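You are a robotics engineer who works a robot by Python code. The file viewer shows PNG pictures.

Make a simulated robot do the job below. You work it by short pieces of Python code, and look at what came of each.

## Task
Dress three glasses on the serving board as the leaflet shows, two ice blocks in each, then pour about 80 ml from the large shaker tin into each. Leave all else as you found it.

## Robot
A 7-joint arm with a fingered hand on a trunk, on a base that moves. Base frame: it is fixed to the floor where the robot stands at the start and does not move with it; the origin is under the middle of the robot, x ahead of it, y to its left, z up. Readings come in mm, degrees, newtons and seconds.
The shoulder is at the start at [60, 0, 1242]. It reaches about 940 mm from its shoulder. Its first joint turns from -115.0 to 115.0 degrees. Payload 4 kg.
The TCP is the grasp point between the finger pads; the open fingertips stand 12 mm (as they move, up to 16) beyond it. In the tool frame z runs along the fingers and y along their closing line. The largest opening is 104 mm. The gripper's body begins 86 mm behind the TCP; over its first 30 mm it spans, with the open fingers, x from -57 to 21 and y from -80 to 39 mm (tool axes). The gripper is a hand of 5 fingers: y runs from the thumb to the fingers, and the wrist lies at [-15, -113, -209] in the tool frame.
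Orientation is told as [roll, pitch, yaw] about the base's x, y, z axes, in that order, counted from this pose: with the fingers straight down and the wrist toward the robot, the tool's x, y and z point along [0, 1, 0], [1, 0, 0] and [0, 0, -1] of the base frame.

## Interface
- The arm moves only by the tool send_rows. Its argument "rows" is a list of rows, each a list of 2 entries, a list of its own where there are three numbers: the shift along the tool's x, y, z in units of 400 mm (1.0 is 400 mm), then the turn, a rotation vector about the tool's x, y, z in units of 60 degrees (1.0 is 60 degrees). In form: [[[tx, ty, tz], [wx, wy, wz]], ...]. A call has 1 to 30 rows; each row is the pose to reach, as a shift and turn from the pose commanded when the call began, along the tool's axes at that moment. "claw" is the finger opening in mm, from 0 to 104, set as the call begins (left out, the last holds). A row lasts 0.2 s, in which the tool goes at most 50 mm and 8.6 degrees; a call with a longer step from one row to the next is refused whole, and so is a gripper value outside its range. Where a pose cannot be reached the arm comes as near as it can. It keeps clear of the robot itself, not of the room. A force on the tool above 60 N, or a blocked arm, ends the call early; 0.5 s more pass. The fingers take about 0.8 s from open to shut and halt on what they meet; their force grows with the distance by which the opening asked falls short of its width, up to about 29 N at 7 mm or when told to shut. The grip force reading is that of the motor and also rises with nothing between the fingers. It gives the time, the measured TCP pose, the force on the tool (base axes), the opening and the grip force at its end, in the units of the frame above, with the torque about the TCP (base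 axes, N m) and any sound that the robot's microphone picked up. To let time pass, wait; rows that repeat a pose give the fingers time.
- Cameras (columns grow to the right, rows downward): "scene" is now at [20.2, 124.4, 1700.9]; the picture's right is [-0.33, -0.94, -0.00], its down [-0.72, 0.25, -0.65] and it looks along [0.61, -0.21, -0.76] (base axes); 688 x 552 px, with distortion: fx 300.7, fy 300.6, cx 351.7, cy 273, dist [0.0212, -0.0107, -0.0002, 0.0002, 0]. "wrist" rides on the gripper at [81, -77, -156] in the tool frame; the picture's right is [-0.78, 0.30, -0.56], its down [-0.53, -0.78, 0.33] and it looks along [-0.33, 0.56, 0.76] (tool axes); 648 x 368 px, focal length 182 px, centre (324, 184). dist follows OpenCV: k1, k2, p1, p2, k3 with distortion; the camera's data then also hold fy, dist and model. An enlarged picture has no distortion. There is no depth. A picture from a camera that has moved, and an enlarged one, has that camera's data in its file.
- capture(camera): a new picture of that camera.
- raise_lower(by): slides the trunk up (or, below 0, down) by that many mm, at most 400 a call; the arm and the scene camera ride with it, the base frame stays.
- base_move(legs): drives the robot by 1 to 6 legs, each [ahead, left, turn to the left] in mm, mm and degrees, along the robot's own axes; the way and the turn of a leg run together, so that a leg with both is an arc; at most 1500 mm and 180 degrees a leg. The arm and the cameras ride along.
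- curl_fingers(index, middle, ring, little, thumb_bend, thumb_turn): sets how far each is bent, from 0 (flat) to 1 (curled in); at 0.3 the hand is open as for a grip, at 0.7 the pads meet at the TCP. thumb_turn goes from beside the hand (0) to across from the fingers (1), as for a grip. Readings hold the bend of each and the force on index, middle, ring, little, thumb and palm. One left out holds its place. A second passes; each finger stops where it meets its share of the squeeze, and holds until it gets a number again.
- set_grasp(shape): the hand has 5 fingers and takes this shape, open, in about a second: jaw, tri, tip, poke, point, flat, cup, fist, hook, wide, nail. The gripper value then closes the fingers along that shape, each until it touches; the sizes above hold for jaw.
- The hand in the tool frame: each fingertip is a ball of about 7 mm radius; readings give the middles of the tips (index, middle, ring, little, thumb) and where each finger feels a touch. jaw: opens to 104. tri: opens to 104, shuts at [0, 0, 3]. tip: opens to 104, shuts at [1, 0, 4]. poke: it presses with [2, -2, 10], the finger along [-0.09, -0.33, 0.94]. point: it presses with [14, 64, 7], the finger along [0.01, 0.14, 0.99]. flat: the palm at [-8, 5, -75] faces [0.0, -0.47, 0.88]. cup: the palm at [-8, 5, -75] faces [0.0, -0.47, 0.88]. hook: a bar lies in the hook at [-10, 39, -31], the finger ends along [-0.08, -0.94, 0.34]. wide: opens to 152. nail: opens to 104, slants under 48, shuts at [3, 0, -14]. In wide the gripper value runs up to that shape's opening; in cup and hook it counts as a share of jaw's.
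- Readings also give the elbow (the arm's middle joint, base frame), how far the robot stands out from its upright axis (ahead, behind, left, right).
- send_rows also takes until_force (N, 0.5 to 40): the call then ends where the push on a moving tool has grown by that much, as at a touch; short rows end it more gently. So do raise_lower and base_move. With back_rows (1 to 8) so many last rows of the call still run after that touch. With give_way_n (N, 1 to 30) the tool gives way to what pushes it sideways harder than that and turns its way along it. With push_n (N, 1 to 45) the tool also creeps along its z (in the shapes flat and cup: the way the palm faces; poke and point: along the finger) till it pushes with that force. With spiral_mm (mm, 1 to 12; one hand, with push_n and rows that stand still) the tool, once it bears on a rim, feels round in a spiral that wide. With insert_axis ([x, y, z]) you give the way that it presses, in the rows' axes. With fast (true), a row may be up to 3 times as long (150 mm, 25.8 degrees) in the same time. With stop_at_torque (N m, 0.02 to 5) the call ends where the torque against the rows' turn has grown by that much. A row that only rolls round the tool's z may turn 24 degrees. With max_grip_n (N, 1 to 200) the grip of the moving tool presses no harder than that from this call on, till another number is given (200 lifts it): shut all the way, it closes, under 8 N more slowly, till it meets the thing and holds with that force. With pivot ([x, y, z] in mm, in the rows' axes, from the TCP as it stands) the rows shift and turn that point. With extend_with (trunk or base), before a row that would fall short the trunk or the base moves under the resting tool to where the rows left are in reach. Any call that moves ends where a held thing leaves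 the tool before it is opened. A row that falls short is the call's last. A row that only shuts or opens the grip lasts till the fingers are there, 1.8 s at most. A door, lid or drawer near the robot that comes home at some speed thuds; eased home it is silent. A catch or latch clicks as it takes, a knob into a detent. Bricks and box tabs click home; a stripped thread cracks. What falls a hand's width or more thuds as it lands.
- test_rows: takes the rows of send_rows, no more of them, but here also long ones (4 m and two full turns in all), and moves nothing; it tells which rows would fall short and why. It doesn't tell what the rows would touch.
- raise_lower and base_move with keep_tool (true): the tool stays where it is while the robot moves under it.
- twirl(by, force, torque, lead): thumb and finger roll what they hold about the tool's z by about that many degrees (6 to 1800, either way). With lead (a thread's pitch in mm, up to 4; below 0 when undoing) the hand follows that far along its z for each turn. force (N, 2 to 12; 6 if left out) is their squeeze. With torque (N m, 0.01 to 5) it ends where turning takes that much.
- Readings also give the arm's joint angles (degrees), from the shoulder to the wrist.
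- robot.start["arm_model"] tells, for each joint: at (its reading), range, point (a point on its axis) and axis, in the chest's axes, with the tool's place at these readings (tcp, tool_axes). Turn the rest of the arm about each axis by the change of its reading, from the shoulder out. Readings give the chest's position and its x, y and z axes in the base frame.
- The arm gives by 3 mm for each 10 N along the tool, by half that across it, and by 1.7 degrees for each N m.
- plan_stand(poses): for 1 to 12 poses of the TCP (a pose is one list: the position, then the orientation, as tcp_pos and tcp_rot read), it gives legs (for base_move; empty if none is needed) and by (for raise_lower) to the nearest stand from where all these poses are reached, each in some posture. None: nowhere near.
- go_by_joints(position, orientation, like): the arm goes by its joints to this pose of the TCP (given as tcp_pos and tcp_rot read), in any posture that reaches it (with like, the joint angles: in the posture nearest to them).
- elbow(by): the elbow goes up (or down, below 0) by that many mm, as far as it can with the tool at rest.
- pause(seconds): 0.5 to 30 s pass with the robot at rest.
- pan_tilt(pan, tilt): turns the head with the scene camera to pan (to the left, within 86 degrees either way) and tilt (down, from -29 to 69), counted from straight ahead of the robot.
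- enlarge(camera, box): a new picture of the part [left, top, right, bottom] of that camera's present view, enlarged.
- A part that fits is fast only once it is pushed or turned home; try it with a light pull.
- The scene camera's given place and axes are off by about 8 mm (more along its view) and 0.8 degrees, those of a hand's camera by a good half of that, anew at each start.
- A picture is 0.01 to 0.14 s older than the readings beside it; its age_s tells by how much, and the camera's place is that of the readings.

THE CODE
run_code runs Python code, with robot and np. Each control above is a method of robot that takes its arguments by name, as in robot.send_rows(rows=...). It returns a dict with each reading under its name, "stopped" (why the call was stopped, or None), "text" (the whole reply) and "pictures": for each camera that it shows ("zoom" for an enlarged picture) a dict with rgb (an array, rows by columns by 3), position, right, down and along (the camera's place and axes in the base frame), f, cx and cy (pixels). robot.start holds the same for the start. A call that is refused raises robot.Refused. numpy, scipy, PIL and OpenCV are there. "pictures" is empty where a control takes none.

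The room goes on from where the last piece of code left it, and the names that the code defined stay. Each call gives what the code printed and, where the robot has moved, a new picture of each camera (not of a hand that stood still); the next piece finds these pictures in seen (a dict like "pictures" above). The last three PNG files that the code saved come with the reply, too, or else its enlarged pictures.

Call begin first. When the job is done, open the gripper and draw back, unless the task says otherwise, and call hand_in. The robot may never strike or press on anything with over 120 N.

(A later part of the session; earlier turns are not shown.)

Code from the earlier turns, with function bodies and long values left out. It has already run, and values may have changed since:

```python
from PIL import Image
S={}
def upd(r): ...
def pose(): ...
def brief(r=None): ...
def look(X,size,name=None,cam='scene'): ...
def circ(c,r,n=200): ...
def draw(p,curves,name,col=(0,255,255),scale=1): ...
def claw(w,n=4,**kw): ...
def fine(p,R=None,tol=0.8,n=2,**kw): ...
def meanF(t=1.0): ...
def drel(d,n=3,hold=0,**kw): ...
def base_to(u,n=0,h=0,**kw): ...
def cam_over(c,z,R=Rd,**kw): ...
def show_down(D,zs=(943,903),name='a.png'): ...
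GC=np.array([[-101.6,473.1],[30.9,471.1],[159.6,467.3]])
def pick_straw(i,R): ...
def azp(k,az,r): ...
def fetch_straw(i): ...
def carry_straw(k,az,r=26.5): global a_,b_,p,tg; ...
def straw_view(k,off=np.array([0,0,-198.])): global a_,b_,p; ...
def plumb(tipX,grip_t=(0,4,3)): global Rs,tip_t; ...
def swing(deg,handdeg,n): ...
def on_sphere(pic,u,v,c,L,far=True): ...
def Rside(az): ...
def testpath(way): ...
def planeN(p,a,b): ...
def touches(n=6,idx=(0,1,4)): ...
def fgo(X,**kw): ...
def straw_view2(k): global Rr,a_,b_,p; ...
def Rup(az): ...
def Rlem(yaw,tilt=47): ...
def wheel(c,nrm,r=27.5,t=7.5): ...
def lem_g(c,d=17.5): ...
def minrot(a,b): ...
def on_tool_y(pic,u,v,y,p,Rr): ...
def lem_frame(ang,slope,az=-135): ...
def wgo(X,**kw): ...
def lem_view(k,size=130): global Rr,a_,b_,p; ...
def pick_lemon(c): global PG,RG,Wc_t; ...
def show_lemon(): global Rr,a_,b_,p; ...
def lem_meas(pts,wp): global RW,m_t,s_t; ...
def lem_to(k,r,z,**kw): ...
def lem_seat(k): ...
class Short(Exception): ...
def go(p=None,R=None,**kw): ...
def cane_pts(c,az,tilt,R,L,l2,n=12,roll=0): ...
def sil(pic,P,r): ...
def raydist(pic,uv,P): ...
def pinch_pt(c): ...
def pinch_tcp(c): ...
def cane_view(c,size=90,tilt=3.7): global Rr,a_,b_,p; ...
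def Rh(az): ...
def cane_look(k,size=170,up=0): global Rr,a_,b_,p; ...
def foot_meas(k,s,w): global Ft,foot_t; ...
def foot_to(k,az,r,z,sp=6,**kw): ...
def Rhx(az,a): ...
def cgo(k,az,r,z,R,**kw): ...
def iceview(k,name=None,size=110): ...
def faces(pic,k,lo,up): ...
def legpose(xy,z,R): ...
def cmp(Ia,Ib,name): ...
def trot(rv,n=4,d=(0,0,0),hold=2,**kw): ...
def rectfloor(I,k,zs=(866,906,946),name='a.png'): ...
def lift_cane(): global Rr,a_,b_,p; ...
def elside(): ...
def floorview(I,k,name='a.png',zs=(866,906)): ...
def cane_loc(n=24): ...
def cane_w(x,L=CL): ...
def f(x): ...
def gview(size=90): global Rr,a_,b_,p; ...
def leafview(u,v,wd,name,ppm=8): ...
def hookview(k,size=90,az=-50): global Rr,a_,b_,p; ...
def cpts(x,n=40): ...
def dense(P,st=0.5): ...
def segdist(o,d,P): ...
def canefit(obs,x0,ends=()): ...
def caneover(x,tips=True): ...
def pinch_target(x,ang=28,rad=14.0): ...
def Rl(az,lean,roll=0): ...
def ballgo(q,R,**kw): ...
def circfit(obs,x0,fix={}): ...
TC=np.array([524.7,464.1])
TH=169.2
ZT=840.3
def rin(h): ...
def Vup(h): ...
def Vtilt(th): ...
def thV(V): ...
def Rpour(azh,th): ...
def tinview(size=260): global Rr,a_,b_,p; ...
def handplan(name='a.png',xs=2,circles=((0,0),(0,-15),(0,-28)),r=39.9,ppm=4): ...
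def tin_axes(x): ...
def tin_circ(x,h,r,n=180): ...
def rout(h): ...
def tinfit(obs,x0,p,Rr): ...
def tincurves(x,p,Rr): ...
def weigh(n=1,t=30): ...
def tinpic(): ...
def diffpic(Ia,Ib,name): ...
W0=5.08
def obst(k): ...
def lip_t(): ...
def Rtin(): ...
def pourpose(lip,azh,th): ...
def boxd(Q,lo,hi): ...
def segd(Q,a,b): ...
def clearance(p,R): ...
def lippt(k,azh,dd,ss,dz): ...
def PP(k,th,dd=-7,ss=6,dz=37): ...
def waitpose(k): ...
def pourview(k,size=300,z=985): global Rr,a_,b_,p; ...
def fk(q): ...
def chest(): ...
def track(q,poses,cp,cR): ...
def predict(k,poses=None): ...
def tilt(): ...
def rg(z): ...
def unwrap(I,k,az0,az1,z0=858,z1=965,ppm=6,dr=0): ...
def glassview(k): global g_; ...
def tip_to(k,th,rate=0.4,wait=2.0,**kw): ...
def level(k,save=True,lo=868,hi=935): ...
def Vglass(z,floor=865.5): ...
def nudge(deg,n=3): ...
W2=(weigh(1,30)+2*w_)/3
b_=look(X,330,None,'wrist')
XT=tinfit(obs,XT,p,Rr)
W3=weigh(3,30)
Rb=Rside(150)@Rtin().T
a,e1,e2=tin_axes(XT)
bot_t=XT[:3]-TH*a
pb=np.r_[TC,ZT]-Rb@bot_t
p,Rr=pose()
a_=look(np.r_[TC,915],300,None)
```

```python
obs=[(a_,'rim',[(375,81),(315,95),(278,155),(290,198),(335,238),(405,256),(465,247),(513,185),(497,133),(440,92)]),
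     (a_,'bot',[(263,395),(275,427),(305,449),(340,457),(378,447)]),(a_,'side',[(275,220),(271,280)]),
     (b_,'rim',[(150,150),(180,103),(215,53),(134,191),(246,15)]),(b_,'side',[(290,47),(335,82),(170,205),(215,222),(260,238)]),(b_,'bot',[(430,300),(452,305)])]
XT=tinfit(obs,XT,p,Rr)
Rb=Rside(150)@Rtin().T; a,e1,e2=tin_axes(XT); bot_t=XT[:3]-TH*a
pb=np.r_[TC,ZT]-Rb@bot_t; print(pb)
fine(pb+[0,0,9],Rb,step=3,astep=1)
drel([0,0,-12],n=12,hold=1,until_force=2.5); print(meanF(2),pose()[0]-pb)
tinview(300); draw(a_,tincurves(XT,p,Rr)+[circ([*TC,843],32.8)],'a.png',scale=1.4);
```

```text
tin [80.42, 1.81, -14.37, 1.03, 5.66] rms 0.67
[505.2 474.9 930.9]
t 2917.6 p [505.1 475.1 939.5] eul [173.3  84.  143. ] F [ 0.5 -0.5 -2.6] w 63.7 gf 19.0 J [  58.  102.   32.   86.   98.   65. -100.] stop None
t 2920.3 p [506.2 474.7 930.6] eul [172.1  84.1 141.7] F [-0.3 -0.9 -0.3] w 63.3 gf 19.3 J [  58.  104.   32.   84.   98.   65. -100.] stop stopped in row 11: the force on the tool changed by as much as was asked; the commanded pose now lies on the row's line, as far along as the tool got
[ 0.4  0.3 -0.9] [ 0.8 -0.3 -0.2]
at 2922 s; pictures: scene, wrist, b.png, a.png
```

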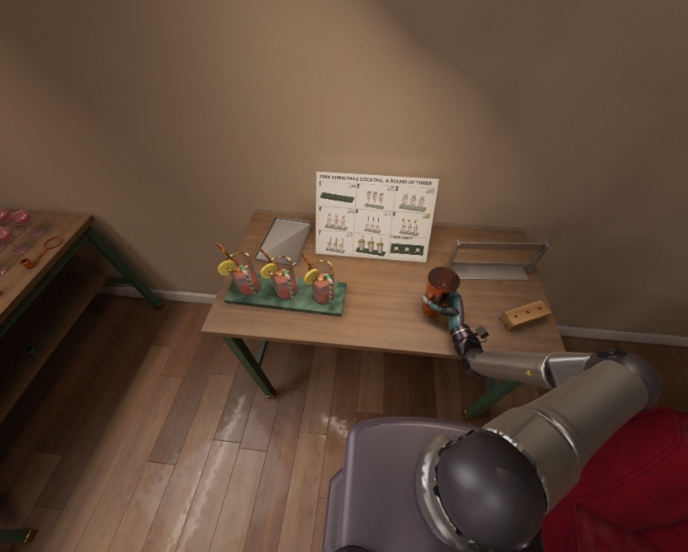

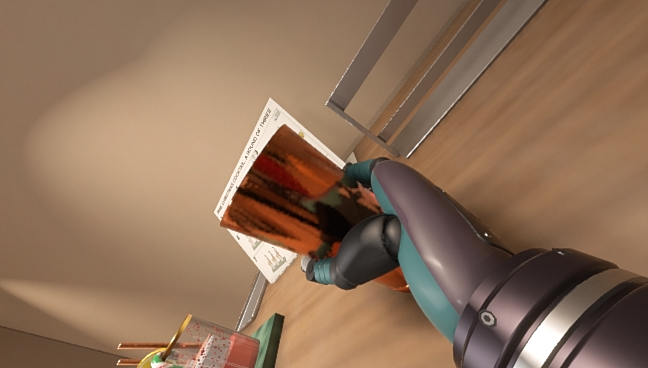

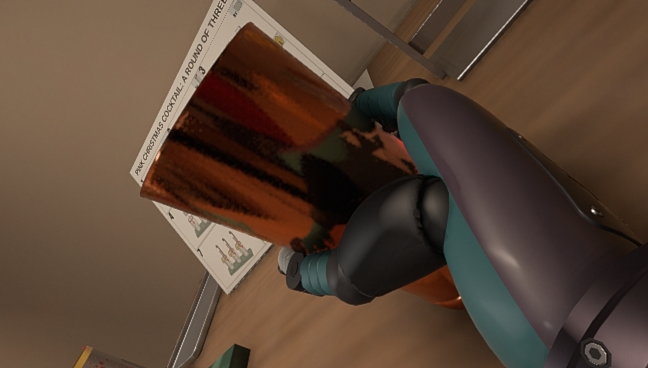

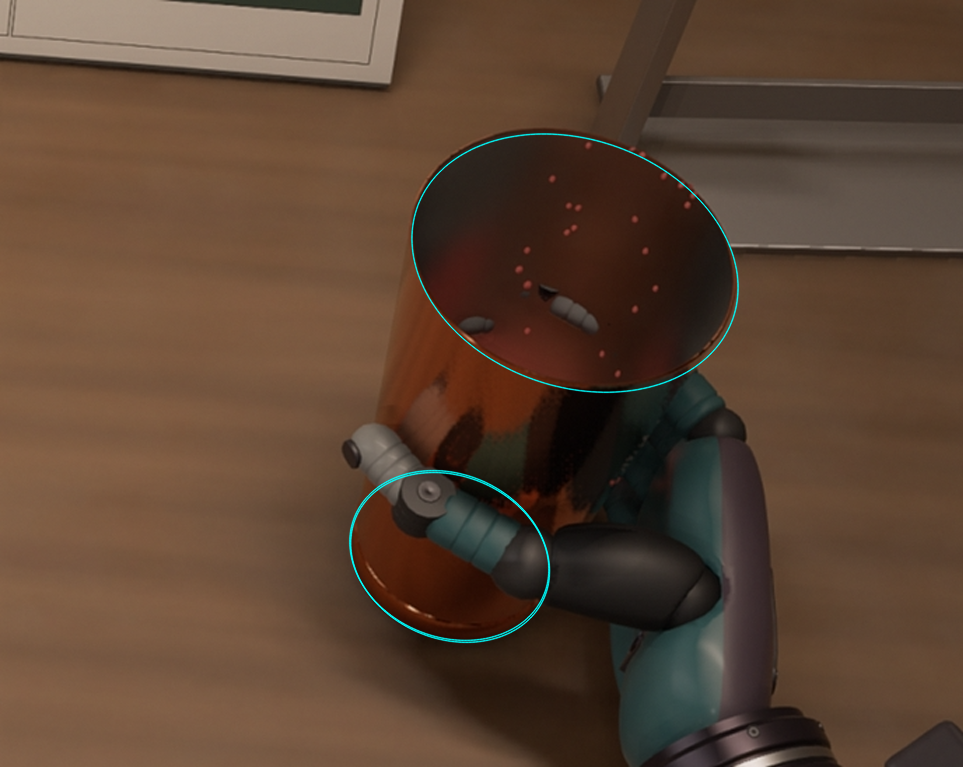

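```python
claw(104,8,max_grip_n=200); brief(); print(S['shape'],S['fingertips'],S['finger forces'])
zh=Rside(150)[:,2]
drel(-zh*30+[0,0,2],n=6,until_force=2.5); print(S['finger forces'])
drel(-zh*85+[0,0,8],n=8,until_force=3)
drel([0,0,220],n=10,hold=1)
look(np.r_[TC,925],280,'a.png');
```

```text
t 2928.9 p [504.9 476.4 931.3] eul [172.1  84.1 141.7] F [ 0.6 -0.2  0. ] w 96.4 gf 0.1 J [  58.  104.   32.   84.   98.   65. -100.] stop None
jaw [[6.0, 58.0, 3.1], [-11.2, 59.0, 4.2], [-27.2, 60.2, -0.6], [-42.4, 56.7, -18.8], [0.1, -60.6, 1.2]] [0.4, 0.0, 0.0, 0.1, 0.0, 0.0]
t 2930.7 p [531.3 460.2 933.1] eul [172.1  84.1 141.7] F [-0.8  0.4  0.4] w 96.3 gf 0.0 J [ 60. 102.  30.  85.  95.  67. -98.] stop None
[0.1, 0.1, 0.0, 0.1, 0.1, 0.1]
t 2934.6 p [604.4 418.8 940.8] eul [172.1  84.1 141.7] F [-0.2 -0.2  0.5] w 96.3 gf 0.1 J [ 67.  98.  24.  84.  88.  71. -90.] stop None
t 2937.2 p [ 604.6  417.5 1162.3] eul [172.1  84.1 141.7] F [-0.3 -0.3  0.6] w 96.3 gf 0.0 J [ 74.  64.  34. 112.  97.  64. -84.] stop None
at 2937 s; pictures: scene, wrist, a.png
```

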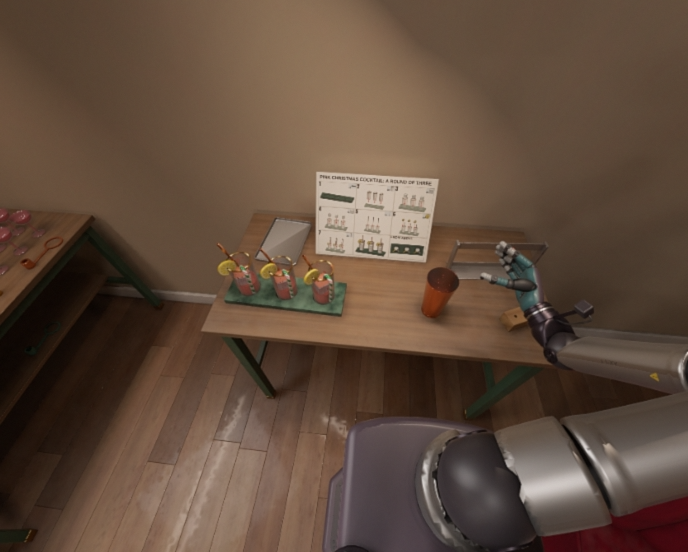

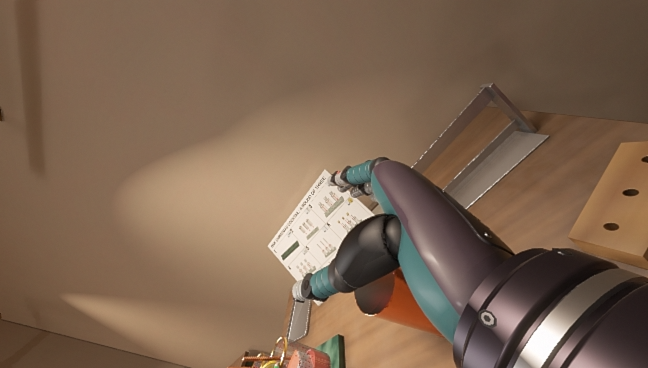

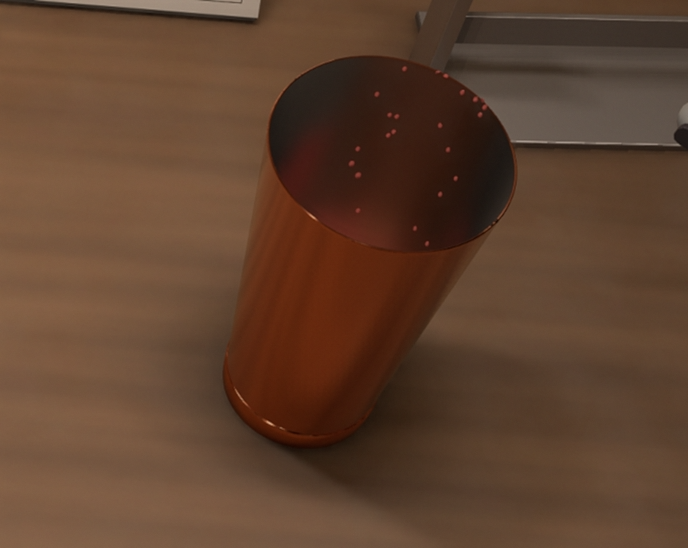

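```python
drel([20,-70,40],n=6,hold=1)
base_to(170,-95,0)
upd(robot.pan_tilt(pan=10,tilt=52)); upd(robot.pause(seconds=2))
look([30,480,930],560,'a.png')
ims=[look([*GC[i],945],230,None)['rgb'][:,120:570] for i in range(3)]; Image.fromarray(np.hstack(ims)).save('b.png')
look([30,400,850],620,'c.png');
```

```text
t 2940.9 p [ 625.9  346.4 1202. ] eul [172.1  84.1 141.7] F [0.2 0.2 0.3] w 96.3 gf 0.0 J [ 84.  54.  31. 120.  91.  70. -78.] stop None
base (array([169.7, -96. ]), np.float64(1.2240717679770654)) None
t 2943.2 p [ 319.8  359.7 1202.1] eul [172.3  84.  142.3] F [ 0.4 -0.7  0.4] w 96.3 gf 0.1 J [ 84.  54.  31. 120.  90.  70. -78.] stop None
at 2947 s; pictures: scene, wrist, a.png, b.png, c.png
```

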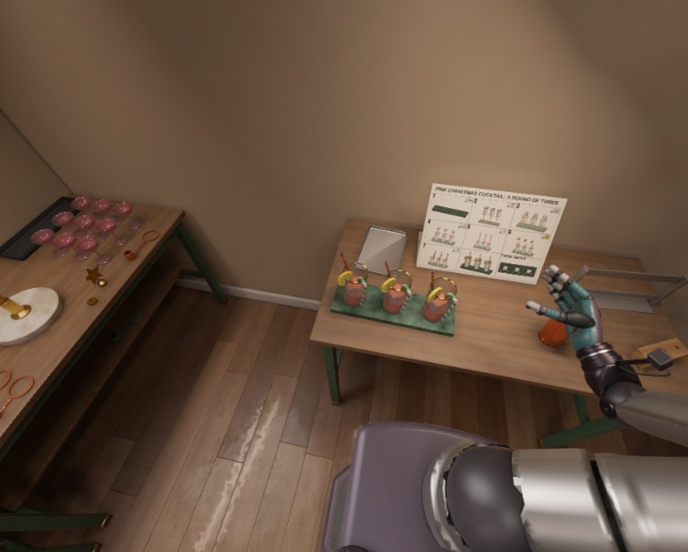

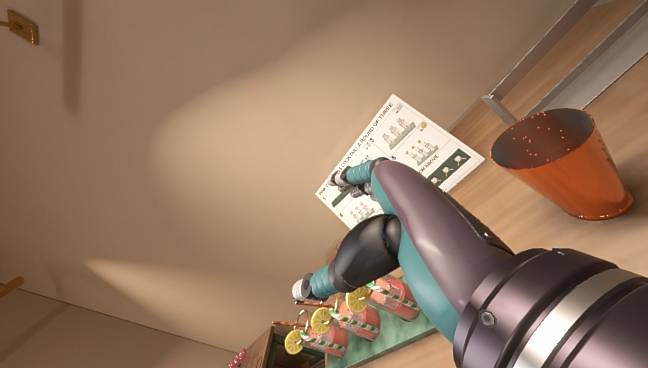

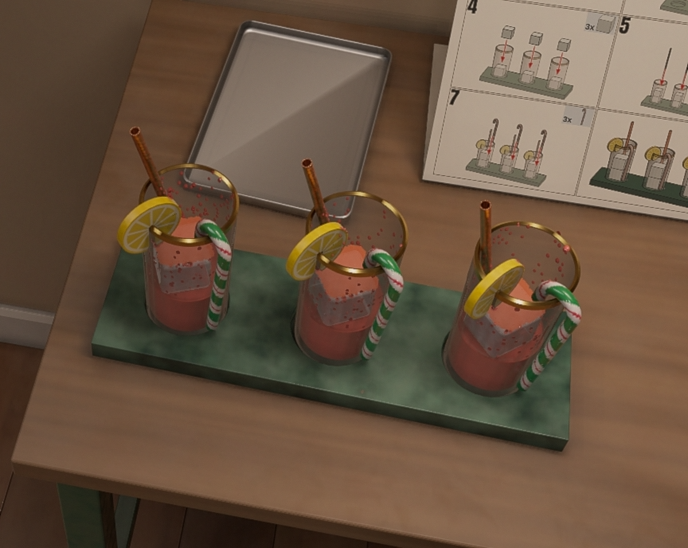

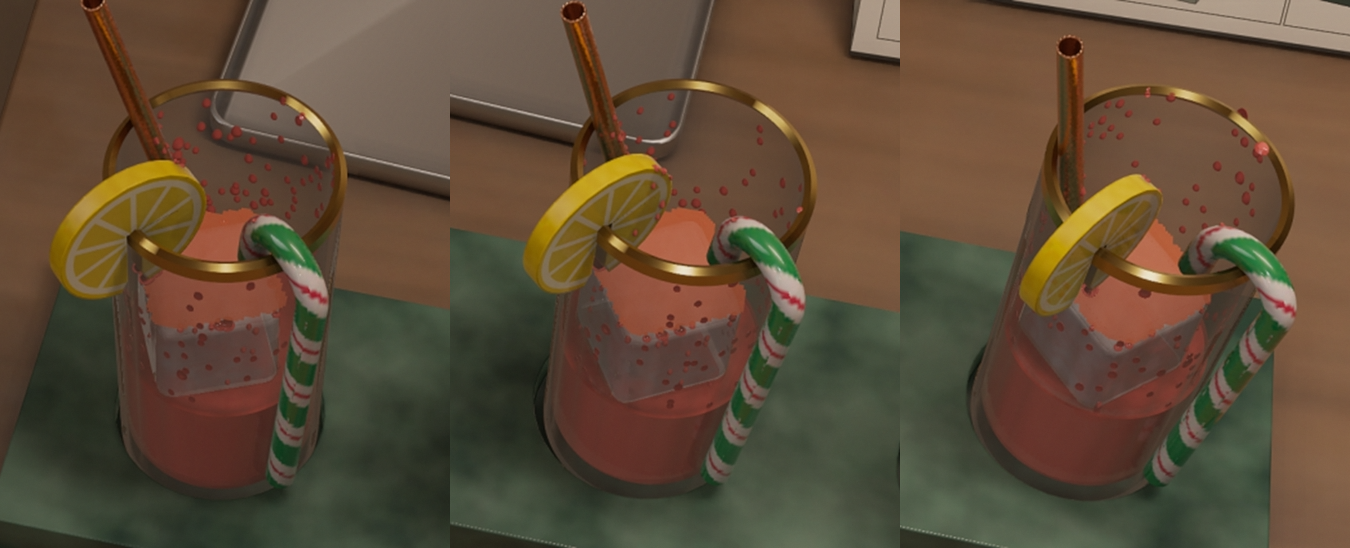

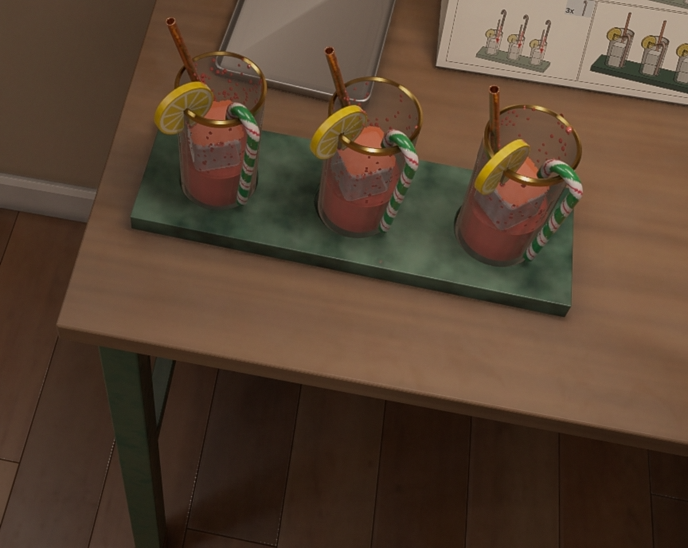

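Request:
hand_in()

```text
Handed in.
```

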